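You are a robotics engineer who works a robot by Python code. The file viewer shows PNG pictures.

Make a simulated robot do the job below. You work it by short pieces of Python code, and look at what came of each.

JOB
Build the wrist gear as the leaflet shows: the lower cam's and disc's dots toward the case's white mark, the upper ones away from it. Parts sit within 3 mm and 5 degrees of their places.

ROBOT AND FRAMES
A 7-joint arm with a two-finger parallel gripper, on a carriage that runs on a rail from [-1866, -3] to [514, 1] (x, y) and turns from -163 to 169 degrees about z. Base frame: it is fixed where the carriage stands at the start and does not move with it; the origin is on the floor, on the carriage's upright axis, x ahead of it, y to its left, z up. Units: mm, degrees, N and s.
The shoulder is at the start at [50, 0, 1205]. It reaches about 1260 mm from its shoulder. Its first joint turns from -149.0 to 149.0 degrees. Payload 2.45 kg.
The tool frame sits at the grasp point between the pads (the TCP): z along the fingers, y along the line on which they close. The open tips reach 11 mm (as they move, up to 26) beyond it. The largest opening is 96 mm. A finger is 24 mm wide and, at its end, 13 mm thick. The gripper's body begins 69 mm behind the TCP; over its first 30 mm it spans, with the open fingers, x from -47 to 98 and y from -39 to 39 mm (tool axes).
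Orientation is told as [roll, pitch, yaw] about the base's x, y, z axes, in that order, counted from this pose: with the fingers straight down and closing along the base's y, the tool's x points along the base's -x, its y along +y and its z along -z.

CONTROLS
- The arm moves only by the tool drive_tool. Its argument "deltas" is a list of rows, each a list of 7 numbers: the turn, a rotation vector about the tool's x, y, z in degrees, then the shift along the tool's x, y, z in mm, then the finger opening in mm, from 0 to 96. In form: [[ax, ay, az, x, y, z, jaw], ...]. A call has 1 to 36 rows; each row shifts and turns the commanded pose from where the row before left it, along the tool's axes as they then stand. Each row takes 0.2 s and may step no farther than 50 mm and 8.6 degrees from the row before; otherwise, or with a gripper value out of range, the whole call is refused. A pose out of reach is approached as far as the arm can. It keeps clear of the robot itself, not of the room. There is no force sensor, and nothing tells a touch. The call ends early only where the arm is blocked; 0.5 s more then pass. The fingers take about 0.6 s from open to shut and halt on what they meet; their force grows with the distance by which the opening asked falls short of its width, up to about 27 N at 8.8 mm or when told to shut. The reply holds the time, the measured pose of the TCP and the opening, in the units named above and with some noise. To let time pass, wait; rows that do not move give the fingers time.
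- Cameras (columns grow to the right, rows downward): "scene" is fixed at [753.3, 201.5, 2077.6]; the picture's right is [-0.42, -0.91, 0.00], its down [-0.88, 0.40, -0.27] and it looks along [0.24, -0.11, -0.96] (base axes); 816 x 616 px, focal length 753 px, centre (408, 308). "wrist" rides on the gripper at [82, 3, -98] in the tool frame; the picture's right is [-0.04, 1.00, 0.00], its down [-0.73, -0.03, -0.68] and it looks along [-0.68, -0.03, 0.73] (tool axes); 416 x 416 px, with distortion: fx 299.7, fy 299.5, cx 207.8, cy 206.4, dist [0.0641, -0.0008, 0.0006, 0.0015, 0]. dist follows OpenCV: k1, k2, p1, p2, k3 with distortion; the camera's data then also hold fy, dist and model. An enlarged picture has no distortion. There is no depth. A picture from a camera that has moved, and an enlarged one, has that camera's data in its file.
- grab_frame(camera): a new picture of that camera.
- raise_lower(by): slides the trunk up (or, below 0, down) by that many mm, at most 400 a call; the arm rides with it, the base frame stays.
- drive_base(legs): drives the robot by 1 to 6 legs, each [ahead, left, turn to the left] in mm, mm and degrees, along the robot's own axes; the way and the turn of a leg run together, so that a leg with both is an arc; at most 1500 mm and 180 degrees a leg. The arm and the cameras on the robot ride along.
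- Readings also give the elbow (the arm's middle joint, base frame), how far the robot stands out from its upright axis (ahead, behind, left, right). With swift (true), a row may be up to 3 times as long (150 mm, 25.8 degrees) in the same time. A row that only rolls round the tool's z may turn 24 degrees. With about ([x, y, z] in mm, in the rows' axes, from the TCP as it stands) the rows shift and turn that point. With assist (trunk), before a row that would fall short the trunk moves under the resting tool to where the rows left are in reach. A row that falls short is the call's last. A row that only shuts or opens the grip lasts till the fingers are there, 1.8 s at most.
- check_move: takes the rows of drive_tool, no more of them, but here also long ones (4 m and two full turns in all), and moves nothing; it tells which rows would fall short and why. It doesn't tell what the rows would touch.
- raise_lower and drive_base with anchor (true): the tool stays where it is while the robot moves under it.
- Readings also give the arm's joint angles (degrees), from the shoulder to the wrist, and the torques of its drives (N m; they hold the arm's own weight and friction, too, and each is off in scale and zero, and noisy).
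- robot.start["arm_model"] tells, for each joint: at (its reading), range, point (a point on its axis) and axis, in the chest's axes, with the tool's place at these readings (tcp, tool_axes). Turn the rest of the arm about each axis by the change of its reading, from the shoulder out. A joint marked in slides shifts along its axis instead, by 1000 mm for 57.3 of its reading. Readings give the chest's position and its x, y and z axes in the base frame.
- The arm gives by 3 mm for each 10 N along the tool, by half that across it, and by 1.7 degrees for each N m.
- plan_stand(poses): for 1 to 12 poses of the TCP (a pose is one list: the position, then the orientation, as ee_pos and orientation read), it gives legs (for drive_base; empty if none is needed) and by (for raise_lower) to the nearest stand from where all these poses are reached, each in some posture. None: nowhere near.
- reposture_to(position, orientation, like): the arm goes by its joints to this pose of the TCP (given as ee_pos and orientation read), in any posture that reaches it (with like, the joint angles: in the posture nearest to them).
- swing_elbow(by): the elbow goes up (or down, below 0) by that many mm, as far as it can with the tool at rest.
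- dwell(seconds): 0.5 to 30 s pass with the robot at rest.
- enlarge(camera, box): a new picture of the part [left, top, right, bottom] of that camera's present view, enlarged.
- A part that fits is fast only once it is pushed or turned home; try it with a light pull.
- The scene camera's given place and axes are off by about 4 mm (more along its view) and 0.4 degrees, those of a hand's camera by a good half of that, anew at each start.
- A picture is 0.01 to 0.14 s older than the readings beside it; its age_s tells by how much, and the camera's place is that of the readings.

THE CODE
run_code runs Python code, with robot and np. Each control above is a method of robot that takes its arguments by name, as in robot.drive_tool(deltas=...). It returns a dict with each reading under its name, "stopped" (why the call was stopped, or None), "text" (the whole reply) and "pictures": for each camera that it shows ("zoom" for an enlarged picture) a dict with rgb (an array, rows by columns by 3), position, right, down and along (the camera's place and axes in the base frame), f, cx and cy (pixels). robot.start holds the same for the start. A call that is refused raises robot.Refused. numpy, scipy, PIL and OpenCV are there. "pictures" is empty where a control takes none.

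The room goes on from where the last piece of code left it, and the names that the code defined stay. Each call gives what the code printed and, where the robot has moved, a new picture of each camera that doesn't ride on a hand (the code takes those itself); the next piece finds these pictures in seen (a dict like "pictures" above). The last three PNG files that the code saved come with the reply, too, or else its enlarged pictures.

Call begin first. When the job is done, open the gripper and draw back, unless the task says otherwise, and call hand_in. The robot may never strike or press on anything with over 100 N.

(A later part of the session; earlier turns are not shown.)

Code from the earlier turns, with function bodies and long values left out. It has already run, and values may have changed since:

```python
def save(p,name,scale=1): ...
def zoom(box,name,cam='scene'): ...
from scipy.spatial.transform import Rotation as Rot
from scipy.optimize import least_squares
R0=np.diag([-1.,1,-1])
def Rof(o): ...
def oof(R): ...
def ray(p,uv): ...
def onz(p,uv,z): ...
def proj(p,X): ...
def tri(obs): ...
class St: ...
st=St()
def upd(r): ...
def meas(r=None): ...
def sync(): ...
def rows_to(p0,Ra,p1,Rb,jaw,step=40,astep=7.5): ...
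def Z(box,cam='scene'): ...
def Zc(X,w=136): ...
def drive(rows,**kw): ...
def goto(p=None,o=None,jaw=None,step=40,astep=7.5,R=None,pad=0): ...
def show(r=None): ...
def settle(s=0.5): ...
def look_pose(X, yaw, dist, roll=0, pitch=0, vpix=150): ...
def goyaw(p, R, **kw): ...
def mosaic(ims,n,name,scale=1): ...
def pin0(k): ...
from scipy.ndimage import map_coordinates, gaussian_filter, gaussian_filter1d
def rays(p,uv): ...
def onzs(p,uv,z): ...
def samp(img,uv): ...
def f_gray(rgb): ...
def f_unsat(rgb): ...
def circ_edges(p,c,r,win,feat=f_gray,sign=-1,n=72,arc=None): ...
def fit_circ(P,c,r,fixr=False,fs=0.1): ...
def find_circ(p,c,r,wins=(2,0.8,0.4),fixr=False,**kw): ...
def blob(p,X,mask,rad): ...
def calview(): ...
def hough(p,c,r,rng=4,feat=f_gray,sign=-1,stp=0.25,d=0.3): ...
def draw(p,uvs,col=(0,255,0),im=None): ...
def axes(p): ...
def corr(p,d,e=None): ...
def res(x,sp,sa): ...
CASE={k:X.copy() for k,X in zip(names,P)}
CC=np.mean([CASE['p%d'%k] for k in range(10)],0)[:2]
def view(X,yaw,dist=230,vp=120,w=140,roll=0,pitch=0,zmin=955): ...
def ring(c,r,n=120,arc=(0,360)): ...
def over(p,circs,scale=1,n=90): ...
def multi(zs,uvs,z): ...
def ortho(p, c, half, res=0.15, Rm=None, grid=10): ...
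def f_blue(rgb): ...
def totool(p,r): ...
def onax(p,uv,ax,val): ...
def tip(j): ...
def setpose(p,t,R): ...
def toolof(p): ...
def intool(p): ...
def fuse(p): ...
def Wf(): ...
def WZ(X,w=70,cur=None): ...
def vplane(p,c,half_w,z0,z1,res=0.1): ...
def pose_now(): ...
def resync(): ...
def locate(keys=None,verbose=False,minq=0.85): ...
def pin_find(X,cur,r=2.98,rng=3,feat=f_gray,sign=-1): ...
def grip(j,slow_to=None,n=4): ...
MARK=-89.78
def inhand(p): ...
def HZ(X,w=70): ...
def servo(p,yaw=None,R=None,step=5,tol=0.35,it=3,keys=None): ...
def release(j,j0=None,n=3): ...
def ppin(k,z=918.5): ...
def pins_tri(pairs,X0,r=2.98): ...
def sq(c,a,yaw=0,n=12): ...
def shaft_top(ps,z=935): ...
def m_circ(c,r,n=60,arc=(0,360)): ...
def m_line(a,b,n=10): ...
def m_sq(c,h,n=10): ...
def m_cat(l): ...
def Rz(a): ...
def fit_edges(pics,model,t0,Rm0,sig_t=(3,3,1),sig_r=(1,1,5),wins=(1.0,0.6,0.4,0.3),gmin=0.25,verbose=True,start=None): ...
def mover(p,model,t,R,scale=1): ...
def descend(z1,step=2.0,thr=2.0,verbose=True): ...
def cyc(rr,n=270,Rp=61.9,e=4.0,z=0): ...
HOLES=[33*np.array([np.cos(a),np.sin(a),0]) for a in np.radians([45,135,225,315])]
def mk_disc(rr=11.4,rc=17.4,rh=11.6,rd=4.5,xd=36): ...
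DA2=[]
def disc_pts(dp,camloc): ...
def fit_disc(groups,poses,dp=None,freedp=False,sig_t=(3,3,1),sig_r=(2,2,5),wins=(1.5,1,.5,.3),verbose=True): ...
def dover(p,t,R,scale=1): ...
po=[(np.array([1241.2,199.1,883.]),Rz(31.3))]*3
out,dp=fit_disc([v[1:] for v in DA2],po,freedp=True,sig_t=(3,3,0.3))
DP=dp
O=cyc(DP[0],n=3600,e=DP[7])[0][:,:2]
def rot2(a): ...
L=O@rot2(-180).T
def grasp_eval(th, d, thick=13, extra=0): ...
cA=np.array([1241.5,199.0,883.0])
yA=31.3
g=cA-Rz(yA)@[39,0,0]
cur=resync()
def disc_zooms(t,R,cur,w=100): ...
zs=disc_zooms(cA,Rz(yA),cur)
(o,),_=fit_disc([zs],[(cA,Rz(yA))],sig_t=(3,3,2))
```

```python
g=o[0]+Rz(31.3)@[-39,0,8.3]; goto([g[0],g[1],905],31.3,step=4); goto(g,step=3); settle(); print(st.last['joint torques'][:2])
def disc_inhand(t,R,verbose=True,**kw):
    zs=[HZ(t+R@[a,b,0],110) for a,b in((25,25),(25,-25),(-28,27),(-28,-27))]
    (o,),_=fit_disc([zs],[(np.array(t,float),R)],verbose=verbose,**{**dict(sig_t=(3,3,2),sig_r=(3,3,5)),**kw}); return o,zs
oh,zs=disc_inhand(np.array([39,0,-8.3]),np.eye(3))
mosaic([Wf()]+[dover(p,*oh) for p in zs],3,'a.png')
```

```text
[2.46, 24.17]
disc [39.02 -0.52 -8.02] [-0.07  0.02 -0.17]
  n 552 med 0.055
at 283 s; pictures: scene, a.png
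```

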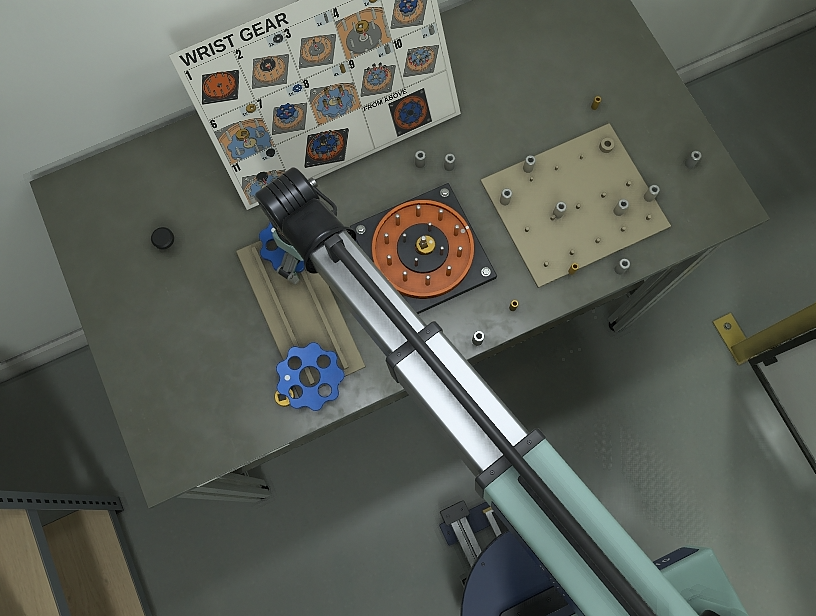

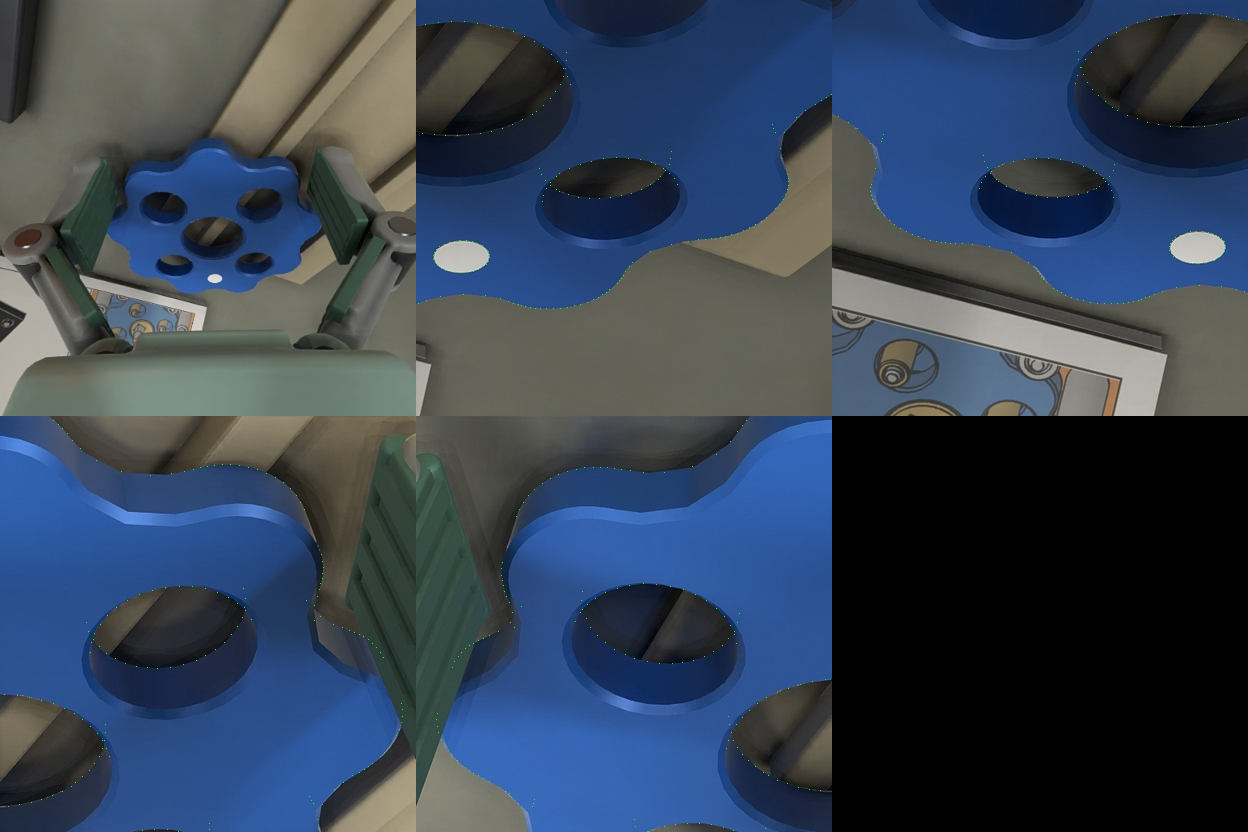

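```python
goto(st.p+Rz(31.3)@[0,-0.35,0]); print(grip(68,79)); print(st.last['joint torques']); oh,zs=disc_inhand(*oh)
goto(st.p+[0,0,6],step=2); settle(1.0); print(st.last['opening'],st.last['joint torques']); oh,zs=disc_inhand(*oh)
mosaic([Wf()]+[dover(p,*oh) for p in zs],3,'a.png')
```

```text
82.9
[2.44, 23.82, -8.19, -0.1, 0.43, -0.65, 0.3]
disc [39.07 -0.31 -8.17] [ 0.27 -0.15 -0.42]
  n 528 med 0.054 
82.4 [2.51, 25.21, -8.18, -0.01, 0.44, -0.5, 0.31]
disc [ 39.61  -0.28 -10.92] [ 0.28  6.04 -0.44]
  n 543 med 0.058
at 288 s; pictures: scene, a.png
```

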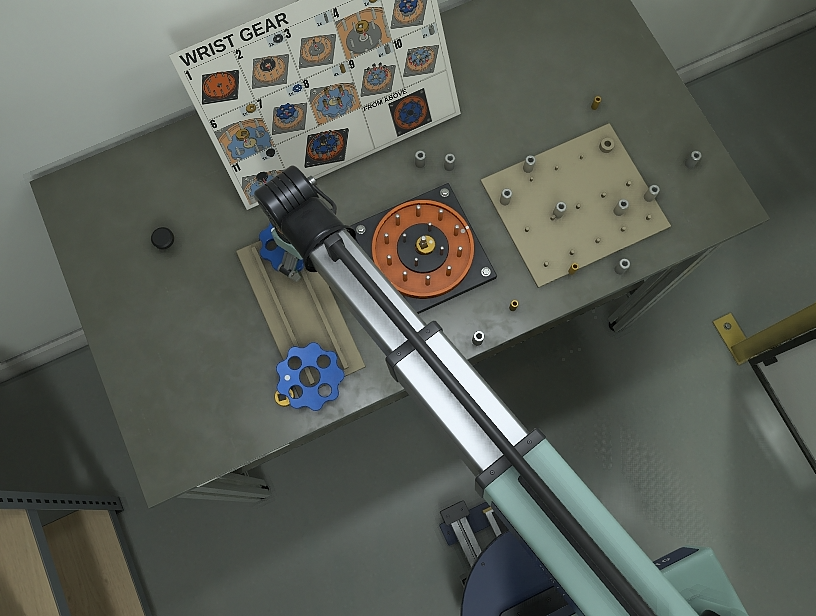

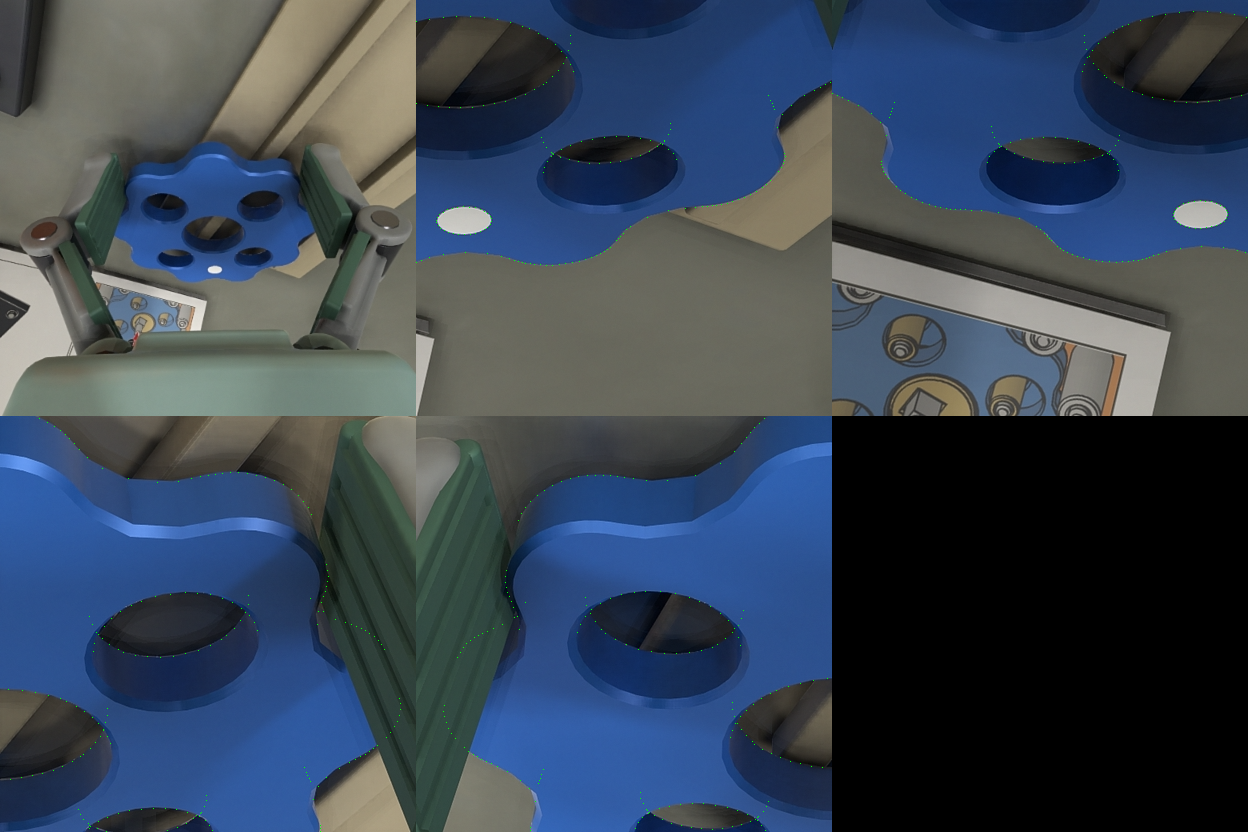

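```python
goto(st.p-[0,0,6],step=2); settle(); oh,zs=disc_inhand(np.array([39.07,-0.3,-8.2]),np.eye(3))
release(89,80); oh,zs=disc_inhand(*oh)
def try_grip(d,lift=4,dz=None,yaw_off=0):
    global oh
    yaw=oof(st.R)[2]; e=Rot.from_matrix(oh[1]).as_euler('xyz',degrees=True)
    c=st.p+Rz(yaw)@oh[0]; y1=yaw+e[2]+yaw_off
    p=c-Rz(yaw+e[2])@[d,0,0]-Rz(y1)@[0,-0.2,0]; p[2]=st.p[2] if dz is None else c[2]+dz
    goto(p,y1,step=2); settle()
    op=grip(66,79); oh,zs=disc_inhand(np.array([d,-0.2,oh[0][2]]),Rz(-yaw_off)); tq0=st.last['joint torques']
    print('d',d,'opening',op,tq0)
    if lift:
        goto(st.p+[0,0,lift],step=2); settle(1.5); o2,zs=disc_inhand(*oh); print('lifted',st.last['opening'],st.last['joint torques']); return o2,zs
o2,zs=try_grip(41.5)
mosaic([Wf()]+[dover(p,*o2) for p in zs[2:]],3,'a.png')
```

```text
disc [39.52 -0.28 -8.52] [ 0.23  0.52 -0.32]
  n 537 med 0.059 
disc [39.53 -0.06 -7.49] [-0.02  0.11 -0.3 ]
  n 555 med 0.053 
disc [41.5   0.08 -8.35] [-0.27  0.35  0.42]
  n 541 med 0.058 
d 41.5 opening 82.3 [2.52, 23.8, -8.0, 0.17, 0.42, -0.66, 0.31]
disc [41.8   0.11 -9.9 ] [-0.2   3.52  0.39]
  n 555 med 0.064 
lifted 82.3 [2.56, 25.17, -8.19, 0.32, 0.42, -0.53, 0.29]
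at 299 s; pictures: scene, a.png
```

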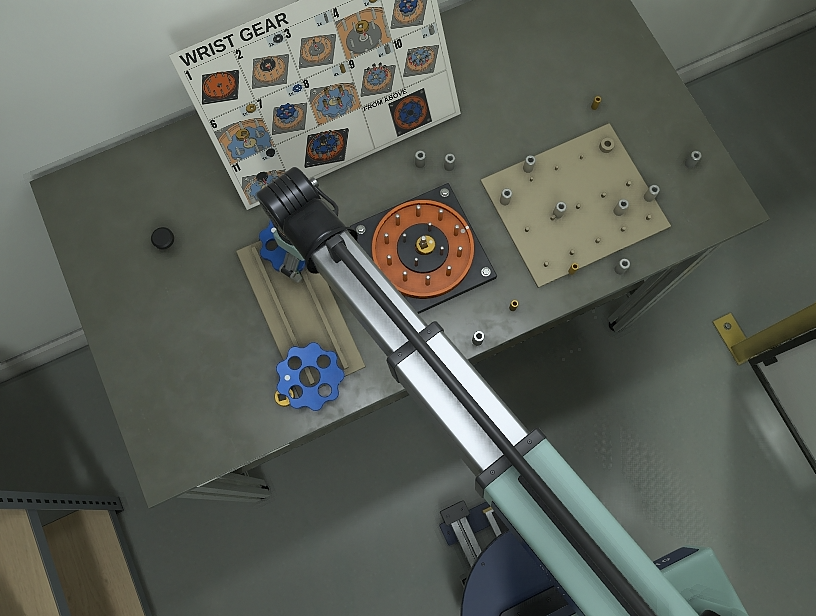

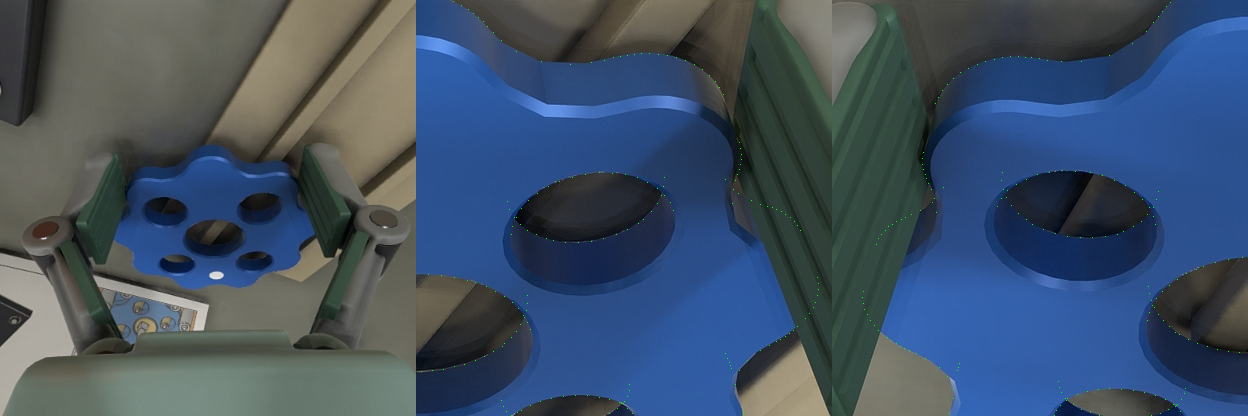

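```python
def tq_avg(n=6): return np.mean([settle()['joint torques'] for i in range(n)],0)
print('lifted',tq_avg()); o3,_=disc_inhand(*o2)
goto(st.p-[0,0,4],step=2); settle(); release(90,80); oh,zs=disc_inhand(np.array([41.5,0,-7.6]),np.eye(3))
goto(st.p+[0,0,4],step=2); print('empty, moved up',tq_avg()); oh,zs=disc_inhand(oh[0]-[0,0,4],oh[1])
def Ry(a): return Rot.from_euler('y',a,degrees=True).as_matrix()
def Rx(a): return Rot.from_euler('x',a,degrees=True).as_matrix()
def h2w(o): H=st.R@R0; return st.p+H@o[0],H@o[1]
def w2h(o): H=st.R@R0; return H.T@(o[0]-st.p),H.T@o[1]
ow=h2w(oh); yd=Rot.from_matrix(ow[1]).as_euler('xyz',degrees=True); print(ow[0],yd)
H=Rz(yd[2])@Ry(10); p=ow[0]+Rz(yd[2])@[-27.5-1.2,0.2,-12]-H@[12,0,-16.6]
goto(p+[0,0,6],R=H@R0,step=3,astep=2); goto(p,step=2); settle(); oh,zs=disc_inhand(*w2h(ow)); print(st.last['joint torques'])
mosaic([Wf()]+[dover(p,*oh) for p in zs[2:]],3,'a.png')
```

```text
lifted [ 2.5  25.05 -8.1   0.16  0.43 -0.53  0.28]
disc [41.79  0.09 -9.92] [-0.21  3.59  0.4 ]
  n 563 med 0.064 
disc [41.79  0.08 -8.55] [0.03 0.2  0.38]
  n 585 med 0.057 
empty, moved up [ 2.48 24.16 -7.62  0.21  0.43 -0.57  0.28]
disc [ 41.73   0.11 -11.58] [0.03 0.19 0.39]
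  n 581 med 0.057 
[1241.47  199.93  884.27] [ 0.03  0.19 31.39]
disc [38.21 -0.08 -0.42] [ -0.12 -10.01   0.25]
  n 531 med 0.048 
[2.48, 25.32, -7.98, 0.23, 0.36, -0.9, 0.3]
at 312 s; pictures: scene, a.png
```

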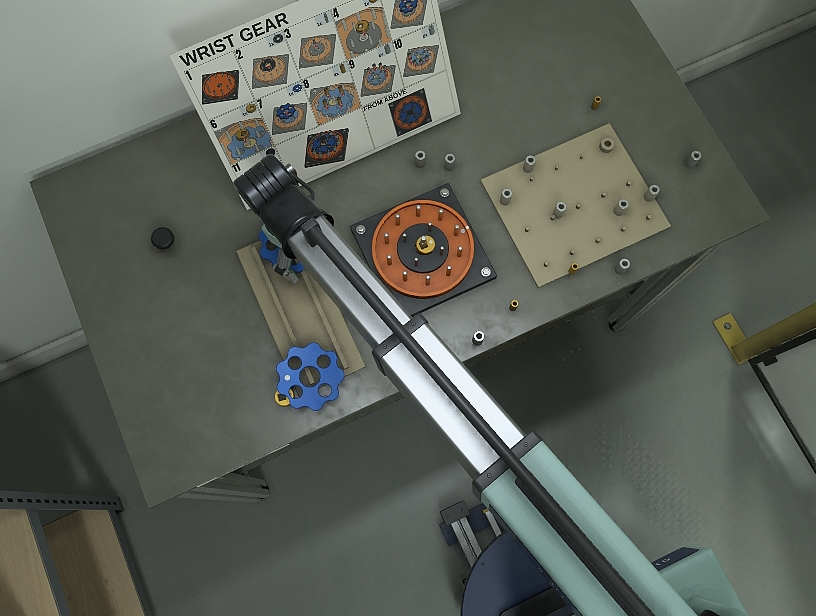

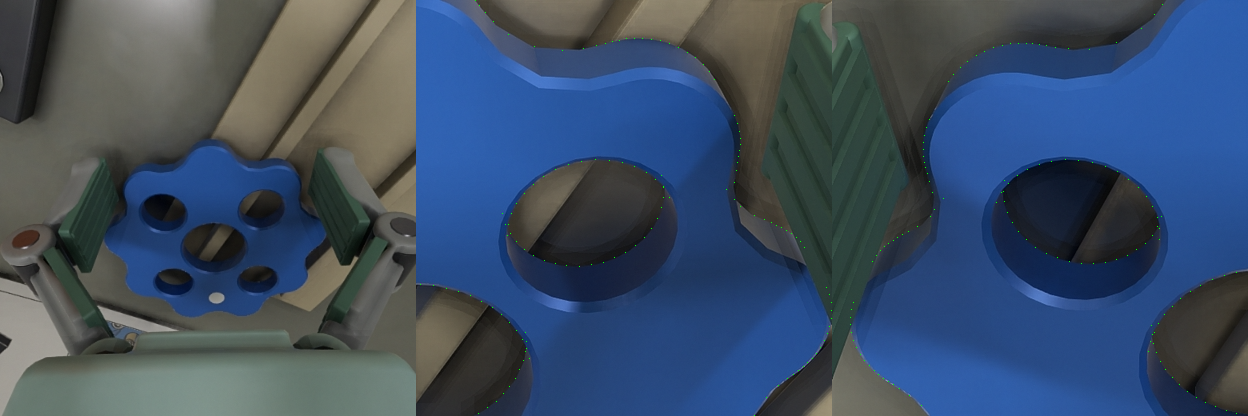

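```python
base=tq_avg(4); print(base)
print(grip(66,79)); oh,zs=disc_inhand(*oh); print(tq_avg(3)-base)
for k in range(2):
    goto(st.p+[0,0,3],step=2); print(k,tq_avg(4)-base,st.last['opening']); oh,zs=disc_inhand(*oh)
mosaic([Wf()]+[dover(p,*oh) for p in zs[2:]],3,'a.png')
```

```text
[ 2.44 25.22 -7.88  0.14  0.38 -0.92  0.29]
82.4
disc [38.26 -0.04 -0.64] [  0.02 -10.12   0.2 ]
  n 498 med 0.051 
[ 0.08 -0.06 -0.35 -0.07 -0.02 -0.02 -0.01]
0 [-0.01  1.04 -0.26 -0.09 -0.   -0.03 -0.01] 82.4
disc [38.77 -0.04 -1.61] [-0.   -7.77  0.2 ]
  n 501 med 0.048 
1 [ 0.02  1.07  0.08  0.19 -0.02  0.01 -0.01] 82.4
disc [39.55 -0.06 -3.29] [ 0.01 -3.83  0.21]
  n 504 med 0.058
at 325 s; pictures: scene, a.png
```

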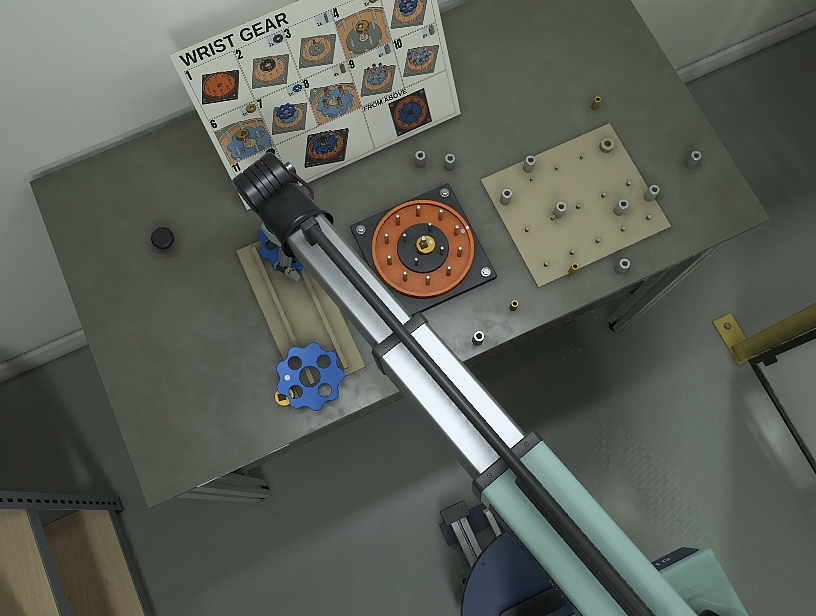

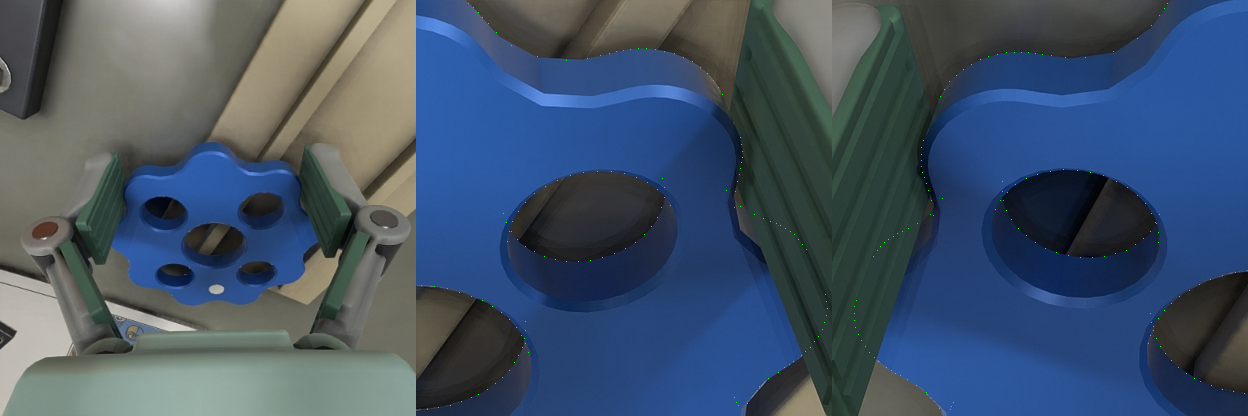

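```python
goto(st.p-[0,0,6],step=2); settle(); release(90,80); oh,zs=disc_inhand(np.array([38.5,0,-0.6]),Ry(-10)); ow=h2w(oh)
goto(st.p+[0,0,20],step=5); goto(st.p+[0,0,40],step=15)
yd=Rot.from_matrix(ow[1]).as_euler('xyz',degrees=True); print(ow[0],yd)
g=ow[0]+Rz(yd[2])@[32.3,0,0]; goto([g[0],g[1],950],yd[2]+90,jaw=50); goto([g[0],g[1],920],step=8); settle()
def disc_inhand(t,R,verbose=True,**kw):
    zs=[HZ(np.array(t)+[a,b,0],110) for a,b in((25,25),(25,-25),(-28,27),(-28,-27))]
    (o,),_=fit_disc([zs],[(np.array(t,float),R)],verbose=verbose,**{**dict(sig_t=(3,3,2),sig_r=(3,3,5)),**kw}); return o,zs
oh,zs=disc_inhand(*w2h(ow))
mosaic([Wf()]+[dover(p,*oh) for p in zs],3,'a.png')
```

```text
disc [38.95  0.03 -0.26] [-0.11 -9.84  0.14]
  n 531 med 0.048 
[1241.93  200.48  883.69] [-0.09  0.16 31.52]
disc [ -0.38  31.67 -35.57] [  0.2    0.01 -90.12]
  n 416 med 0.068
at 336 s; pictures: scene, a.png
```

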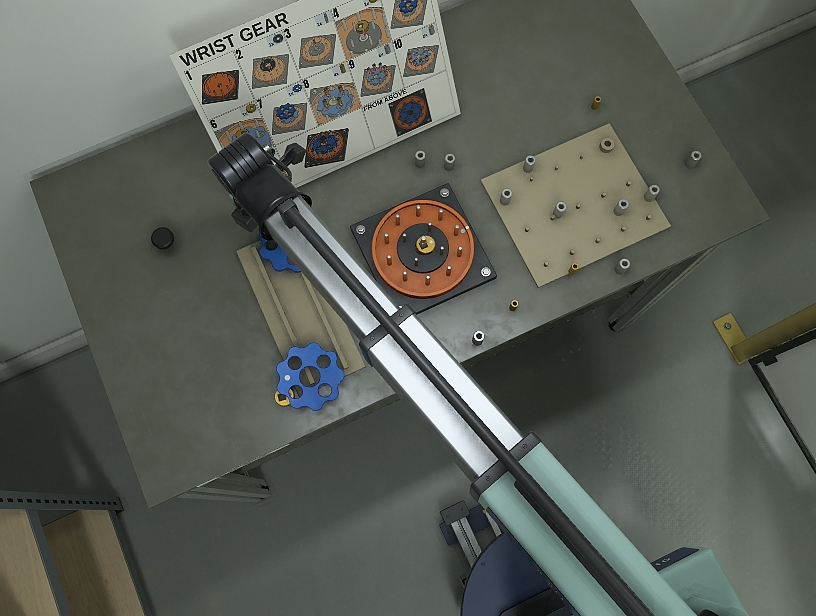

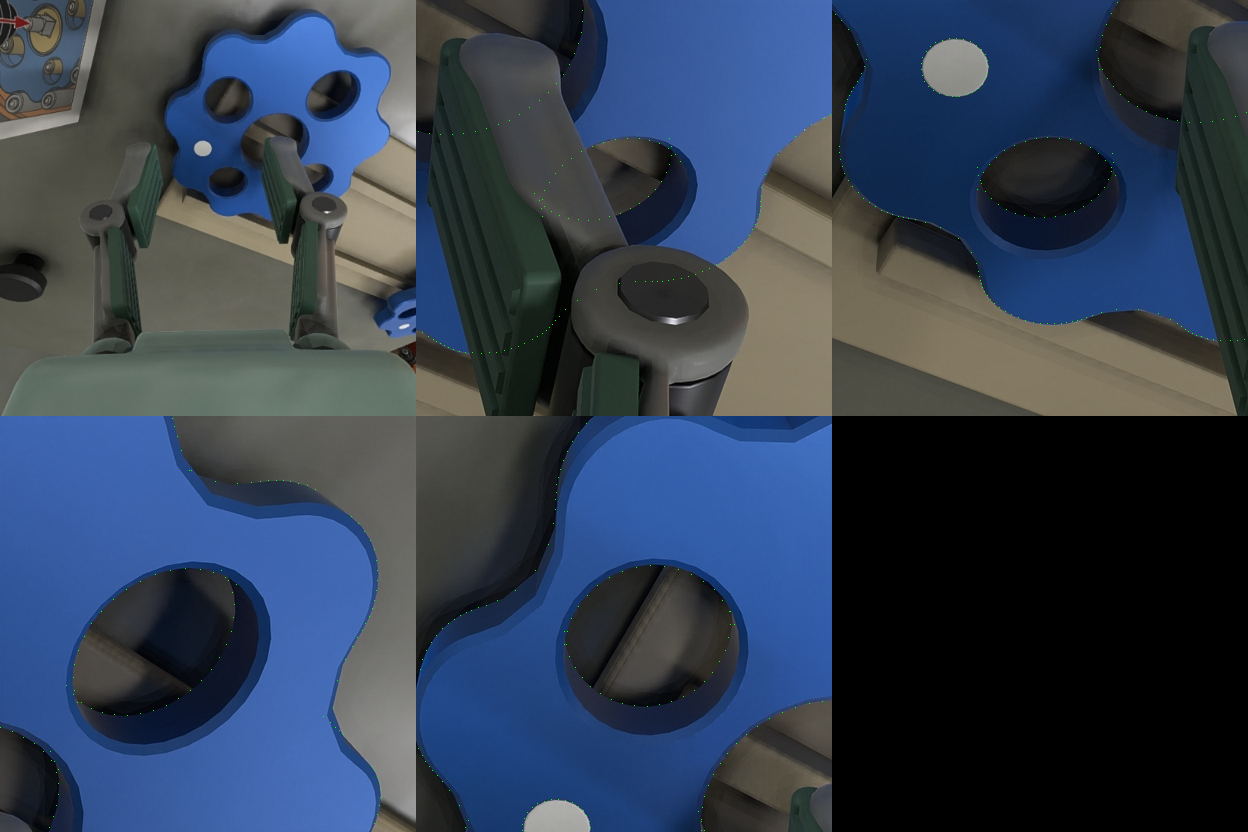

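```python
ow=h2w(oh); yaw=Rot.from_matrix(ow[1]).as_euler('xyz',degrees=True)[2]+90
p=ow[0]-Rz(yaw)@[0,32.1,-19.4]; goto(p+[0,0,9],yaw,step=4); descend(p[2],1.5,thr=1.2); base=tq_avg(3); oh,zs=disc_inhand(*w2h(ow))
print(grip(28,40)); oh,zs=disc_inhand(*oh); print(tq_avg(3)-base)
goto(st.p+[0,0,6],step=2); print(tq_avg(4)-base,st.last['opening']); oh,zs=disc_inhand(*oh)
mosaic([Wf(),HZ([0,25,-20],80),HZ([0,-25,-20],80)],3,'a.png',1.3)
```

```text
free [(911.3, 26.16), (909.8, 26.22), (908.3, 26.24), (906.8, 26.21), (905.3, 26.28), (903.8, 26.3)]
disc [  0.42  32.56 -19.99] [  0.25   0.01 -90.13]
  n 378 med 0.086 
40.9
disc [  0.05  32.17 -20.03] [  0.27   0.1  -89.85]
  n 375 med 0.068 
[ 0.13 -0.42 -0.15 -0.14  0.   -0.08  0.  ]
[ 0.2   1.29  0.41  0.06 -0.01 -0.08  0.02] 40.9
disc [  0.04  32.17 -20.  ] [  0.31   0.08 -89.88]
  n 380 med 0.083
at 349 s; pictures: scene, a.png
```

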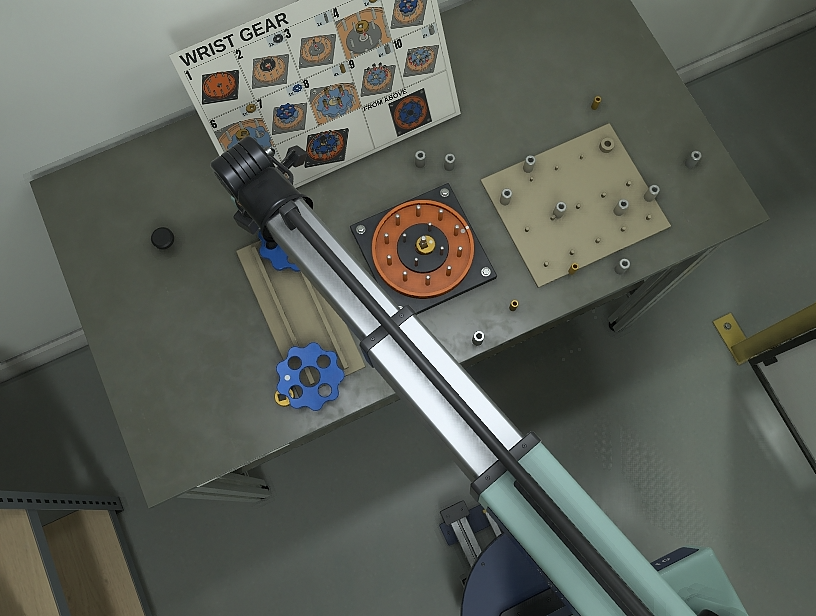

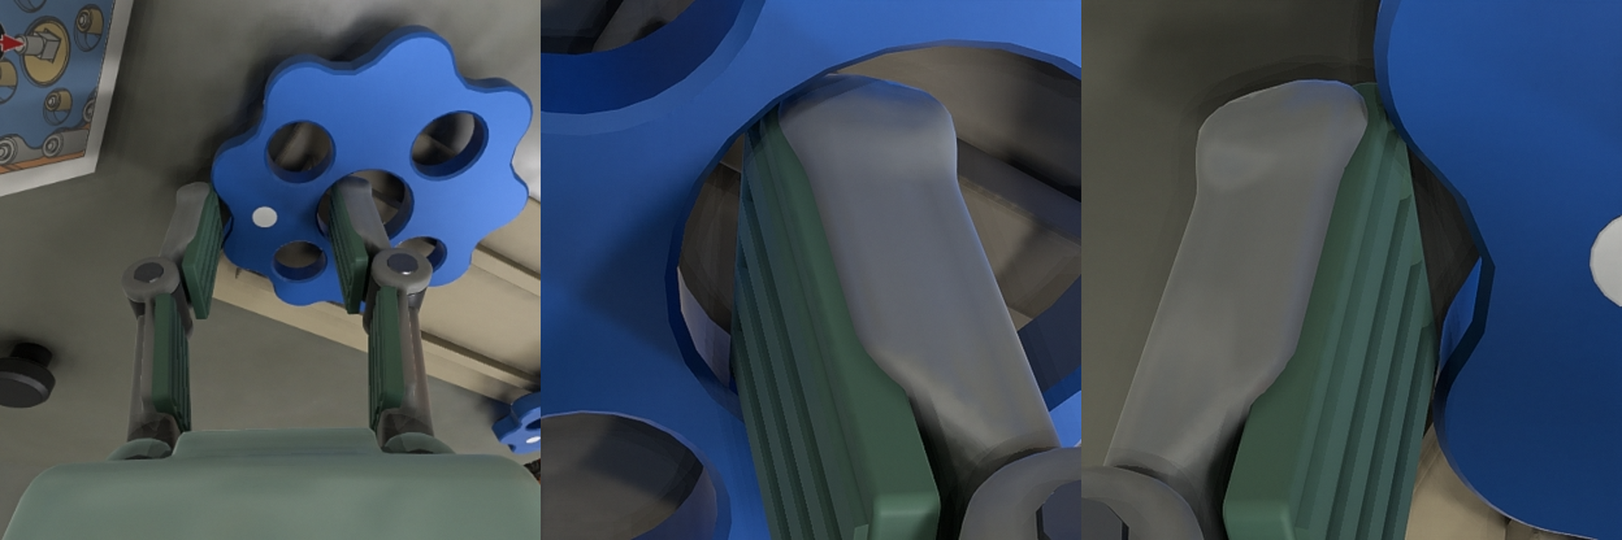

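```python
goto([st.p[0],st.p[1],985],step=12); goto([1200,80,990],60,step=20,astep=5)
yw=MARK-Rot.from_matrix(oh[1]).as_euler('xyz',degrees=True)[2]
Dt=np.array([1133.2,CC[1]-6.6]); tg=Dt-(Rz(yw)@oh[0])[:2]; print(yw,tg)
goto([*tg,990],yw,step=20,astep=5); cur=servo([*tg,975],yw)
oh,zs=disc_inhand(*oh)
mosaic([cur,WZ([*CC,932],70,cur)],2,'a.png',1.5)
```

```text
0.1023691787092389 [1133.22  -36.88]
  err [-1.25 -0.05 -1.18] [-0.13 -0.24  0.05] 3
  err [ 0.27 -0.51 -0.25] [-0.02  0.23  0.05] 3
  err [-0.15  0.83  0.17] [-0.02  0.22  0.05] 3
disc [  0.11  32.3  -20.1 ] [  0.31   0.01 -89.89]
  n 354 med 0.062
at 360 s; pictures: scene, a.png
```

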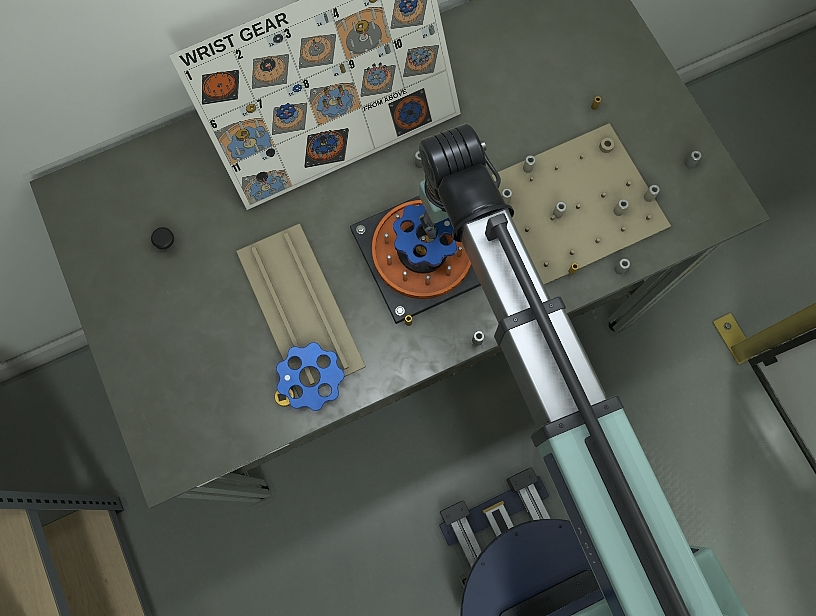

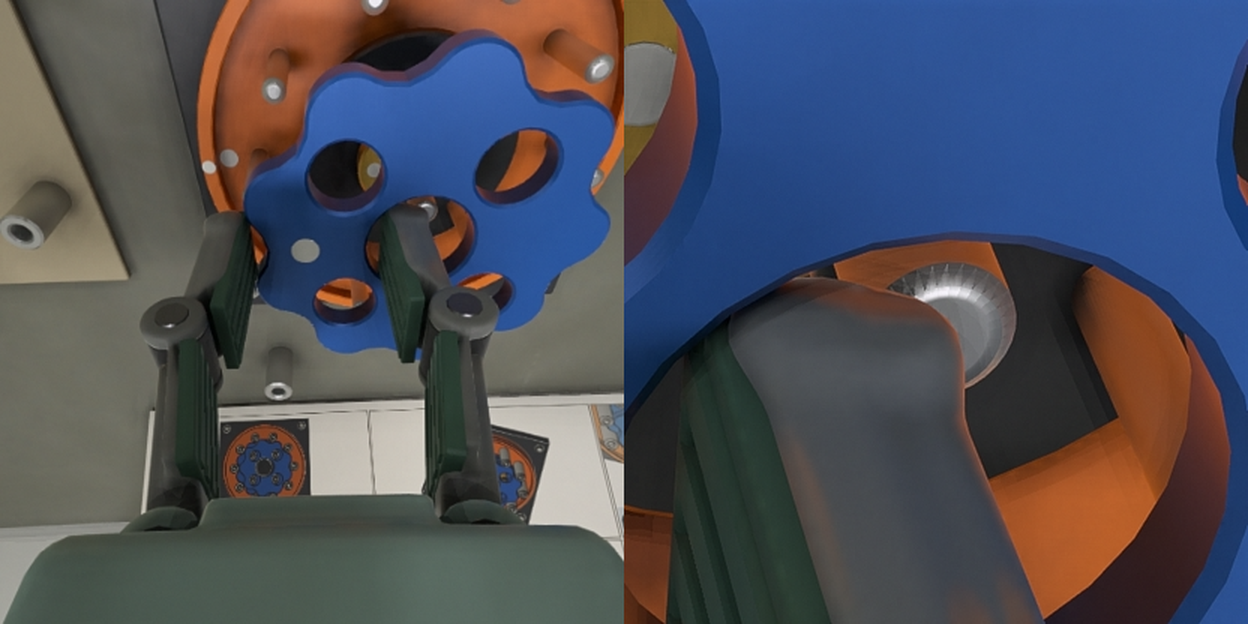

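```python
goto([tg[0],tg[1]-1.0,968],step=3); settle(); t,R,cur,n=locate(verbose=True); print(t-st.p)
if n>=3: st.p=t.copy(); goto([tg[0],tg[1]-1.0,966])
ok=descend(955,1.5,thr=1.2); settle(); t,R,cur,n=locate(verbose=True); print(t,t-st.p)
mosaic([cur,WZ([*CC,932],70,cur)],2,'a.png',1.5)
```

```text
locate ['p9', 'dot'] dx [ 0.56  0.55  0.11  0.01  0.   -0.03] rms 0.03
[ 0.39 -0.65  0.31]
contact [(966.5, 21.67), (965.0, 21.81), (963.5, 21.91), (962.0, 21.8), (960.5, 21.88), (959.0, 21.71), (957.5, 22.78), (956.0, 21.75), (955.0, 21.58)]
locate ['p9', 'dot'] dx [-0.18 -0.82 -0.56  0.02  0.06 -0.02] rms 0.06
[1133.83  -38.44  955.18] [ 0.61 -0.55  0.18]
at 367 s; pictures: scene, a.png
```

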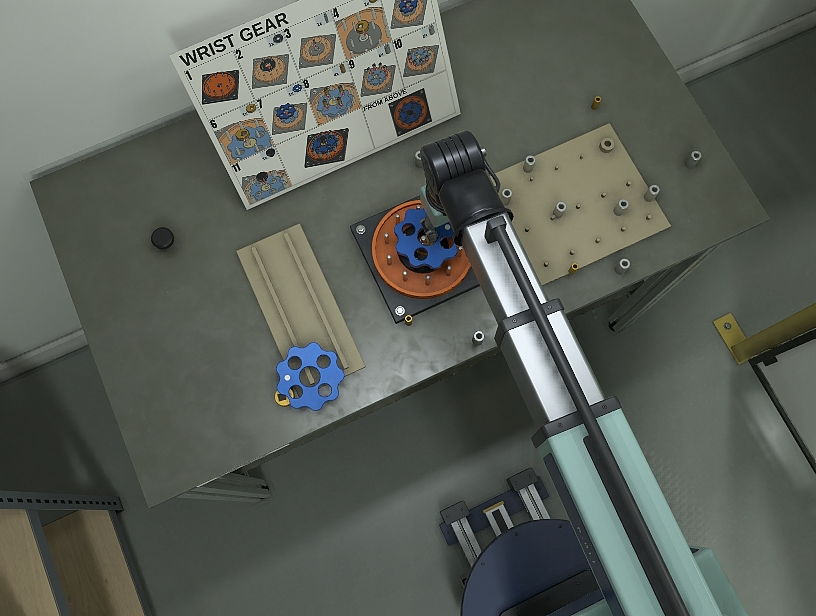

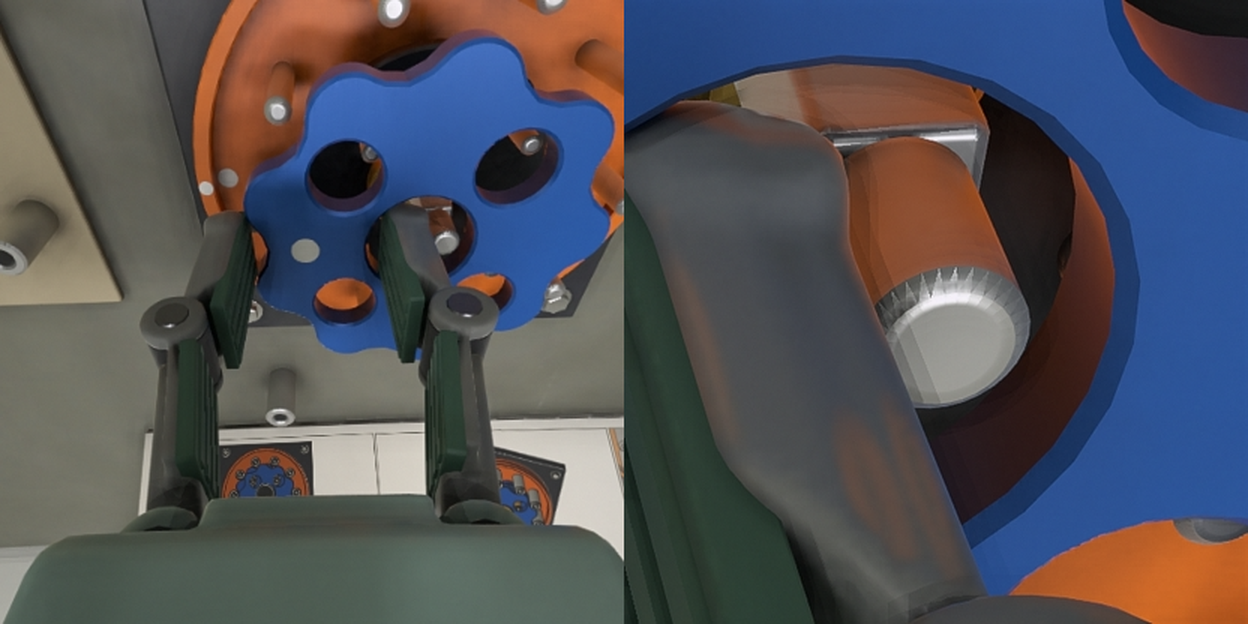

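```python
def descend(z1,step=2.0,thr=1.5,verbose=True):
    log=[];tqs=[]
    while st.p[2]>z1+1e-6:
        r=goto([st.p[0],st.p[1],max(z1,st.p[2]-step)]); tq=r['joint torques'][1]; log.append((round(float(st.p[2]),1),tq))
        if r['stopped']: return False
        if tqs and tq<np.median(tqs)-thr:
            tq2=settle()['joint torques'][1]
            if tq2<np.median(tqs)-thr*0.8:
                if verbose: print('contact',log,tq2)
                return False
        tqs.append(tq)
    if verbose: print('free',log)
    return True
CASE['dot2']=np.array([1133.68,-73.46,883.67]); RAD={'dot':2.78,'dot2':3.93}
def locate(keys=None,verbose=False,minq=0.85):
    t,R,cur=pose_now(); ob=[]
    for k in keys or ['p%d'%i for i in range(10)]+['dot','dot2']:
        X=CASE[k]; u=proj(cur,X)[0]
        if not(4<u[0]<412 and 3<u[1]<320): continue
        p=WZ(X,70,cur); r=RAD.get(k,3.98)
        c=hough(p,X,r,rng=2.5,feat=f_unsat); o=find_circ(p,c,r,wins=(0.6,0.4,0.4),feat=f_unsat)
        if o is None or o[2]<(minq if u[1]>15 else 0.55) or abs(o[1]-r)>0.12: continue
        ob.append((k,p,proj(p,o[0])[0]))
    def f(x):
        RR=Rot.from_rotvec(x[3:],degrees=True).as_matrix()@R
        return np.concatenate([np.ravel([(proj(setpose(p,t+x[:3],RR),CASE[k])[0]-uv)/0.4 for k,p,uv in ob]),x[:3]/0.6,x[3:]/0.12])
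    s=least_squares(f,np.zeros(6),loss='soft_l1'); x=s.x
    if verbose: print('locate',[k for k,_,_ in ob],'dx',x,'rms',np.sqrt(np.mean(s.fun[:2*len(ob)]**2)*0.16).round(2) if ob else None)
    t2,R2=t+x[:3],Rot.from_rotvec(x[3:],degrees=True).as_matrix()@R
    return t2,R2,setpose(cur,t2,R2),len(ob)
def state(z=936):
    settle(); t,R,cur,n=locate(verbose=True); H=R@R0; d=t+H@oh[0]; p=WZ([*CC,z],70,cur)
    c=hough(p,[*CC,z-1],4.5,rng=2.5,sign=0); o=find_circ(p,c,4.5,wins=(.4,.3),sign=0,fixr=True)
    print('tool',t,'disc-CC',d-[*CC,0],Rot.from_matrix(H@oh[1]).as_euler('xyz',degrees=True),'shaft-CC',o[0][:2]-CC,round(o[2],2)); return t,R,cur,p
t,R,cur,p=state(); st.p=t.copy()
goto([tg[0],tg[1],954.5]); t,R,cur,p=state()
mosaic([cur,p],2,'a.png',1.5)
```

```text
locate ['p8', 'p9', 'dot', 'dot2'] dx [-0.08 -0.89 -0.92 -0.03  0.01 -0.04] rms 0.06
tool [1133.93  -38.45  954.82] disc-CC [  0.46  -8.05 934.71] [  0.1   -0.01 -89.74] shaft-CC [-0.55 -0.66] 0.9
locate ['p8', 'p9', 'dot', 'dot2'] dx [-0.72 -0.74  0.36 -0.03  0.02  0.  ] rms 0.04
tool [1133.52  -37.13  954.2 ] disc-CC [  0.05  -6.73 934.08] [  0.09  -0.03 -89.73] shaft-CC [-0.58 -0.67] 0.74
at 369 s; pictures: scene, a.png
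```

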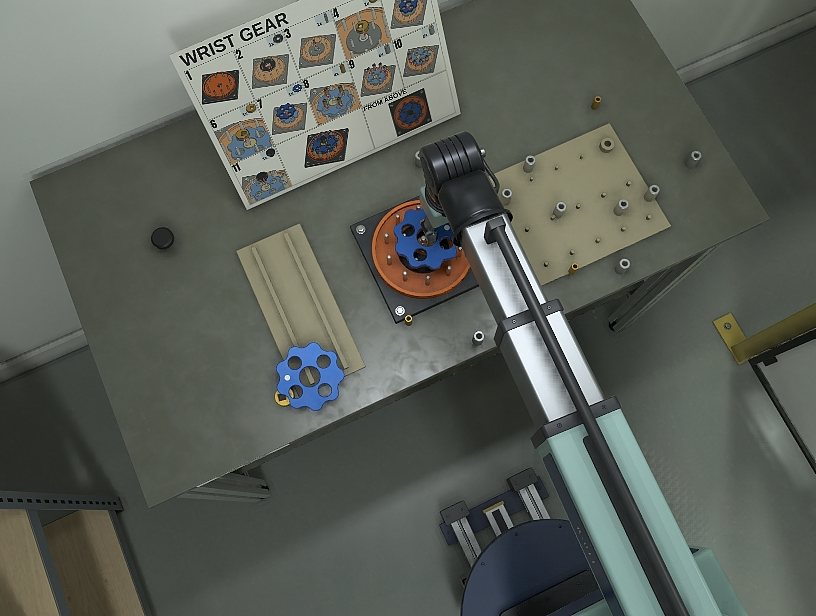

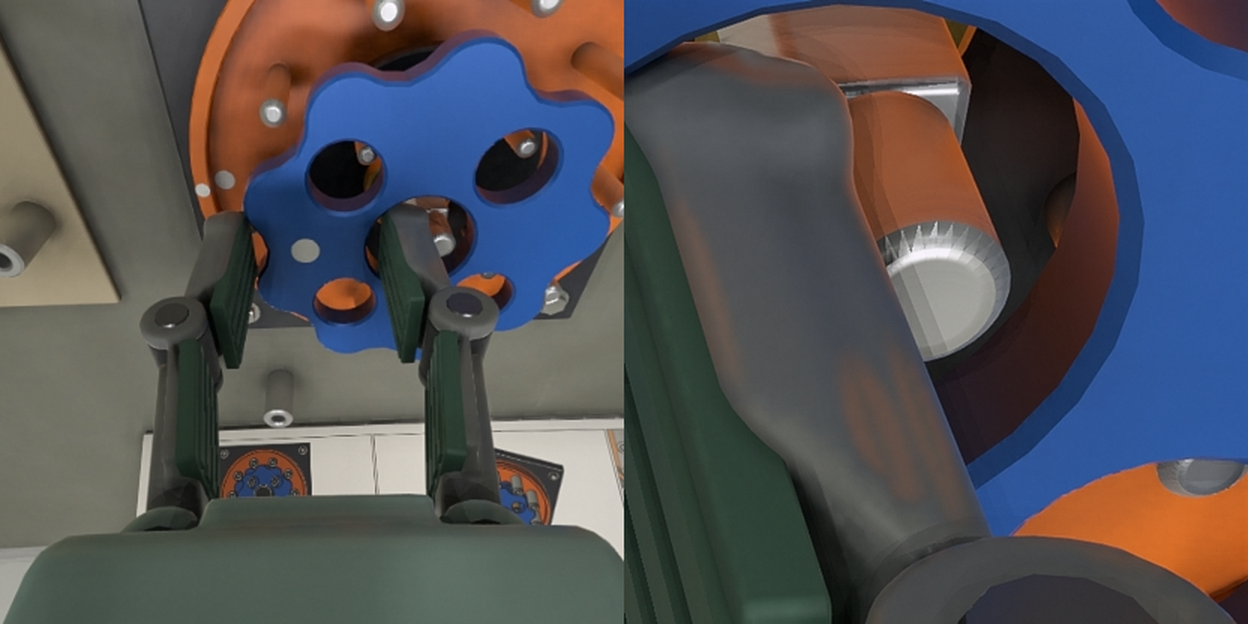

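```python
st.p=t.copy(); goto([1133.15,t[1]+0.2,953]); ok=descend(947,1.0,thr=1.0); t,R,cur,p=state()
if ok: ok=descend(945.6,0.7,thr=1.0); t,R,cur,p=state()
mosaic([cur,p,HZ([0,-25,-25],80)],3,'a.png',1.3)
```

```text
free [(952.0, 21.48), (951.0, 21.8), (950.0, 21.68), (949.0, 21.69), (948.0, 21.61), (947.0, 21.65)]
locate ['p4', 'p8', 'p9', 'dot', 'dot2'] dx [-0.17 -0.53 -0.53 -0.04 -0.02 -0.02] rms 0.15
tool [1133.15  -36.8   947.84] disc-CC [ -0.3   -6.4  927.73] [  0.13  -0.02 -89.75] shaft-CC [-0.56 -0.7 ] 0.74
free [(946.3, 21.61), (945.6, 21.63)]
locate ['p4', 'p7', 'p8', 'p9', 'dot', 'dot2'] dx [ 0.03 -0.55  0.02  0.01  0.02 -0.05] rms 0.14
tool [1133.36  -36.85  946.28] disc-CC [ -0.1   -6.45 926.17] [  0.11  -0.02 -89.75] shaft-CC [-0.59 -0.7 ] 0.82
at 373 s; pictures: scene, a.png
```

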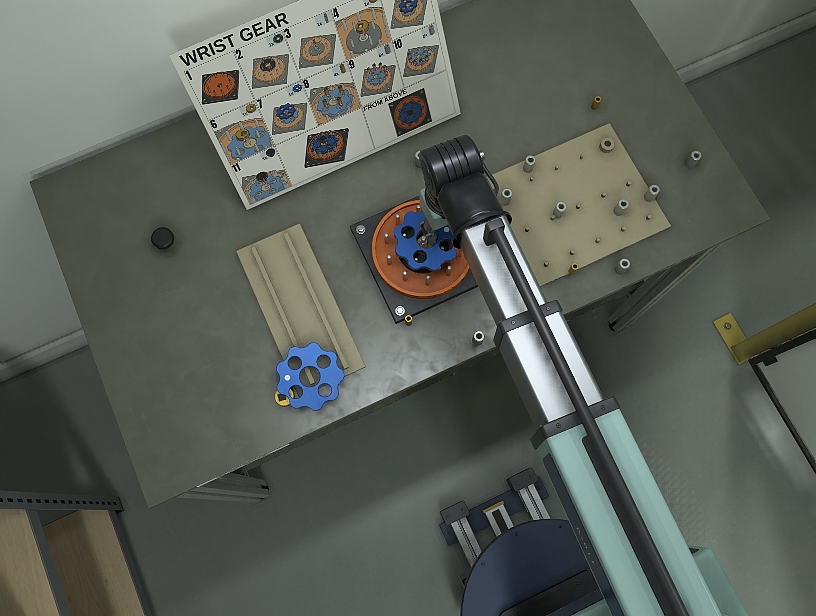

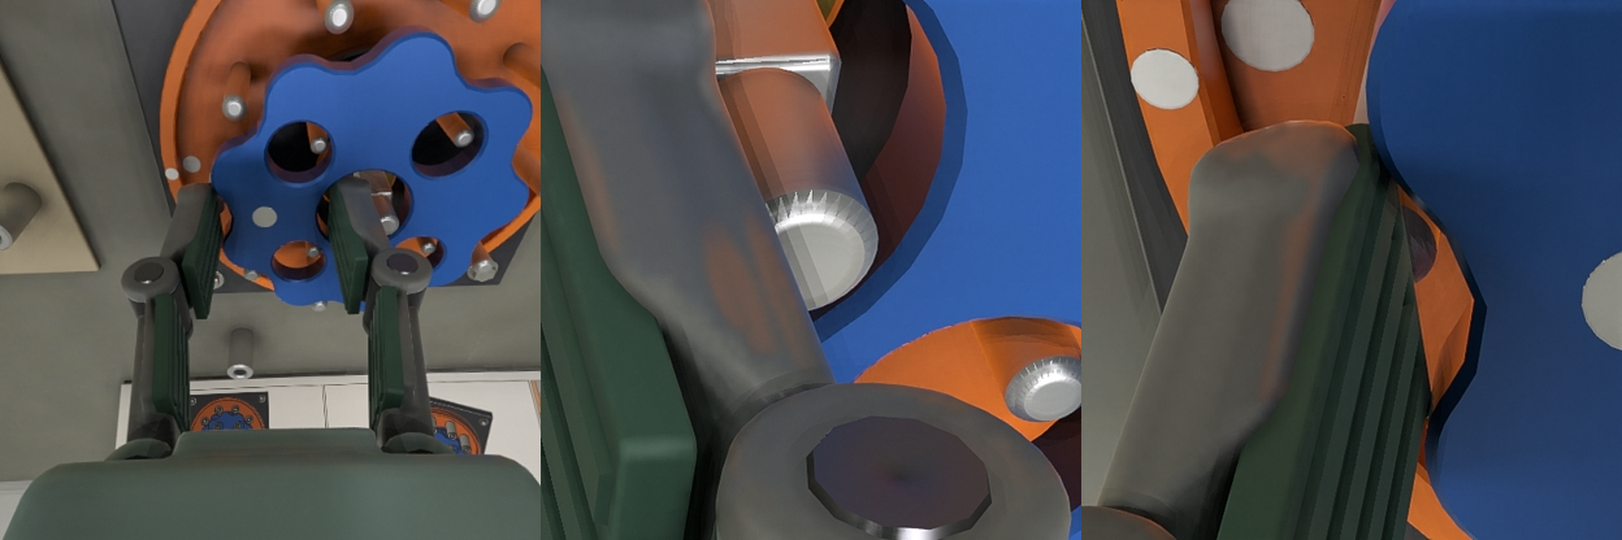

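```python
ok=descend(944.8,0.8,thr=1.0)
goto(jaw=42.8,pad=4); settle(1.0); print(st.last['opening'],st.last['joint torques'])
t,R,cur,n=locate(verbose=True)
mosaic([cur,WZ([*CC,902],130,cur)],2,'a.png',1.6)
```

```text
free [(944.8, 21.69)]
42.5 [2.39, 21.08, -5.18, 1.88, 0.43, -0.58, 0.28]
locate ['p2', 'p4', 'p8', 'p9', 'dot', 'dot2'] dx [-1.    0.38 -0.55  0.06 -0.12 -0.02] rms 0.2
at 376 s; pictures: scene, a.png
```

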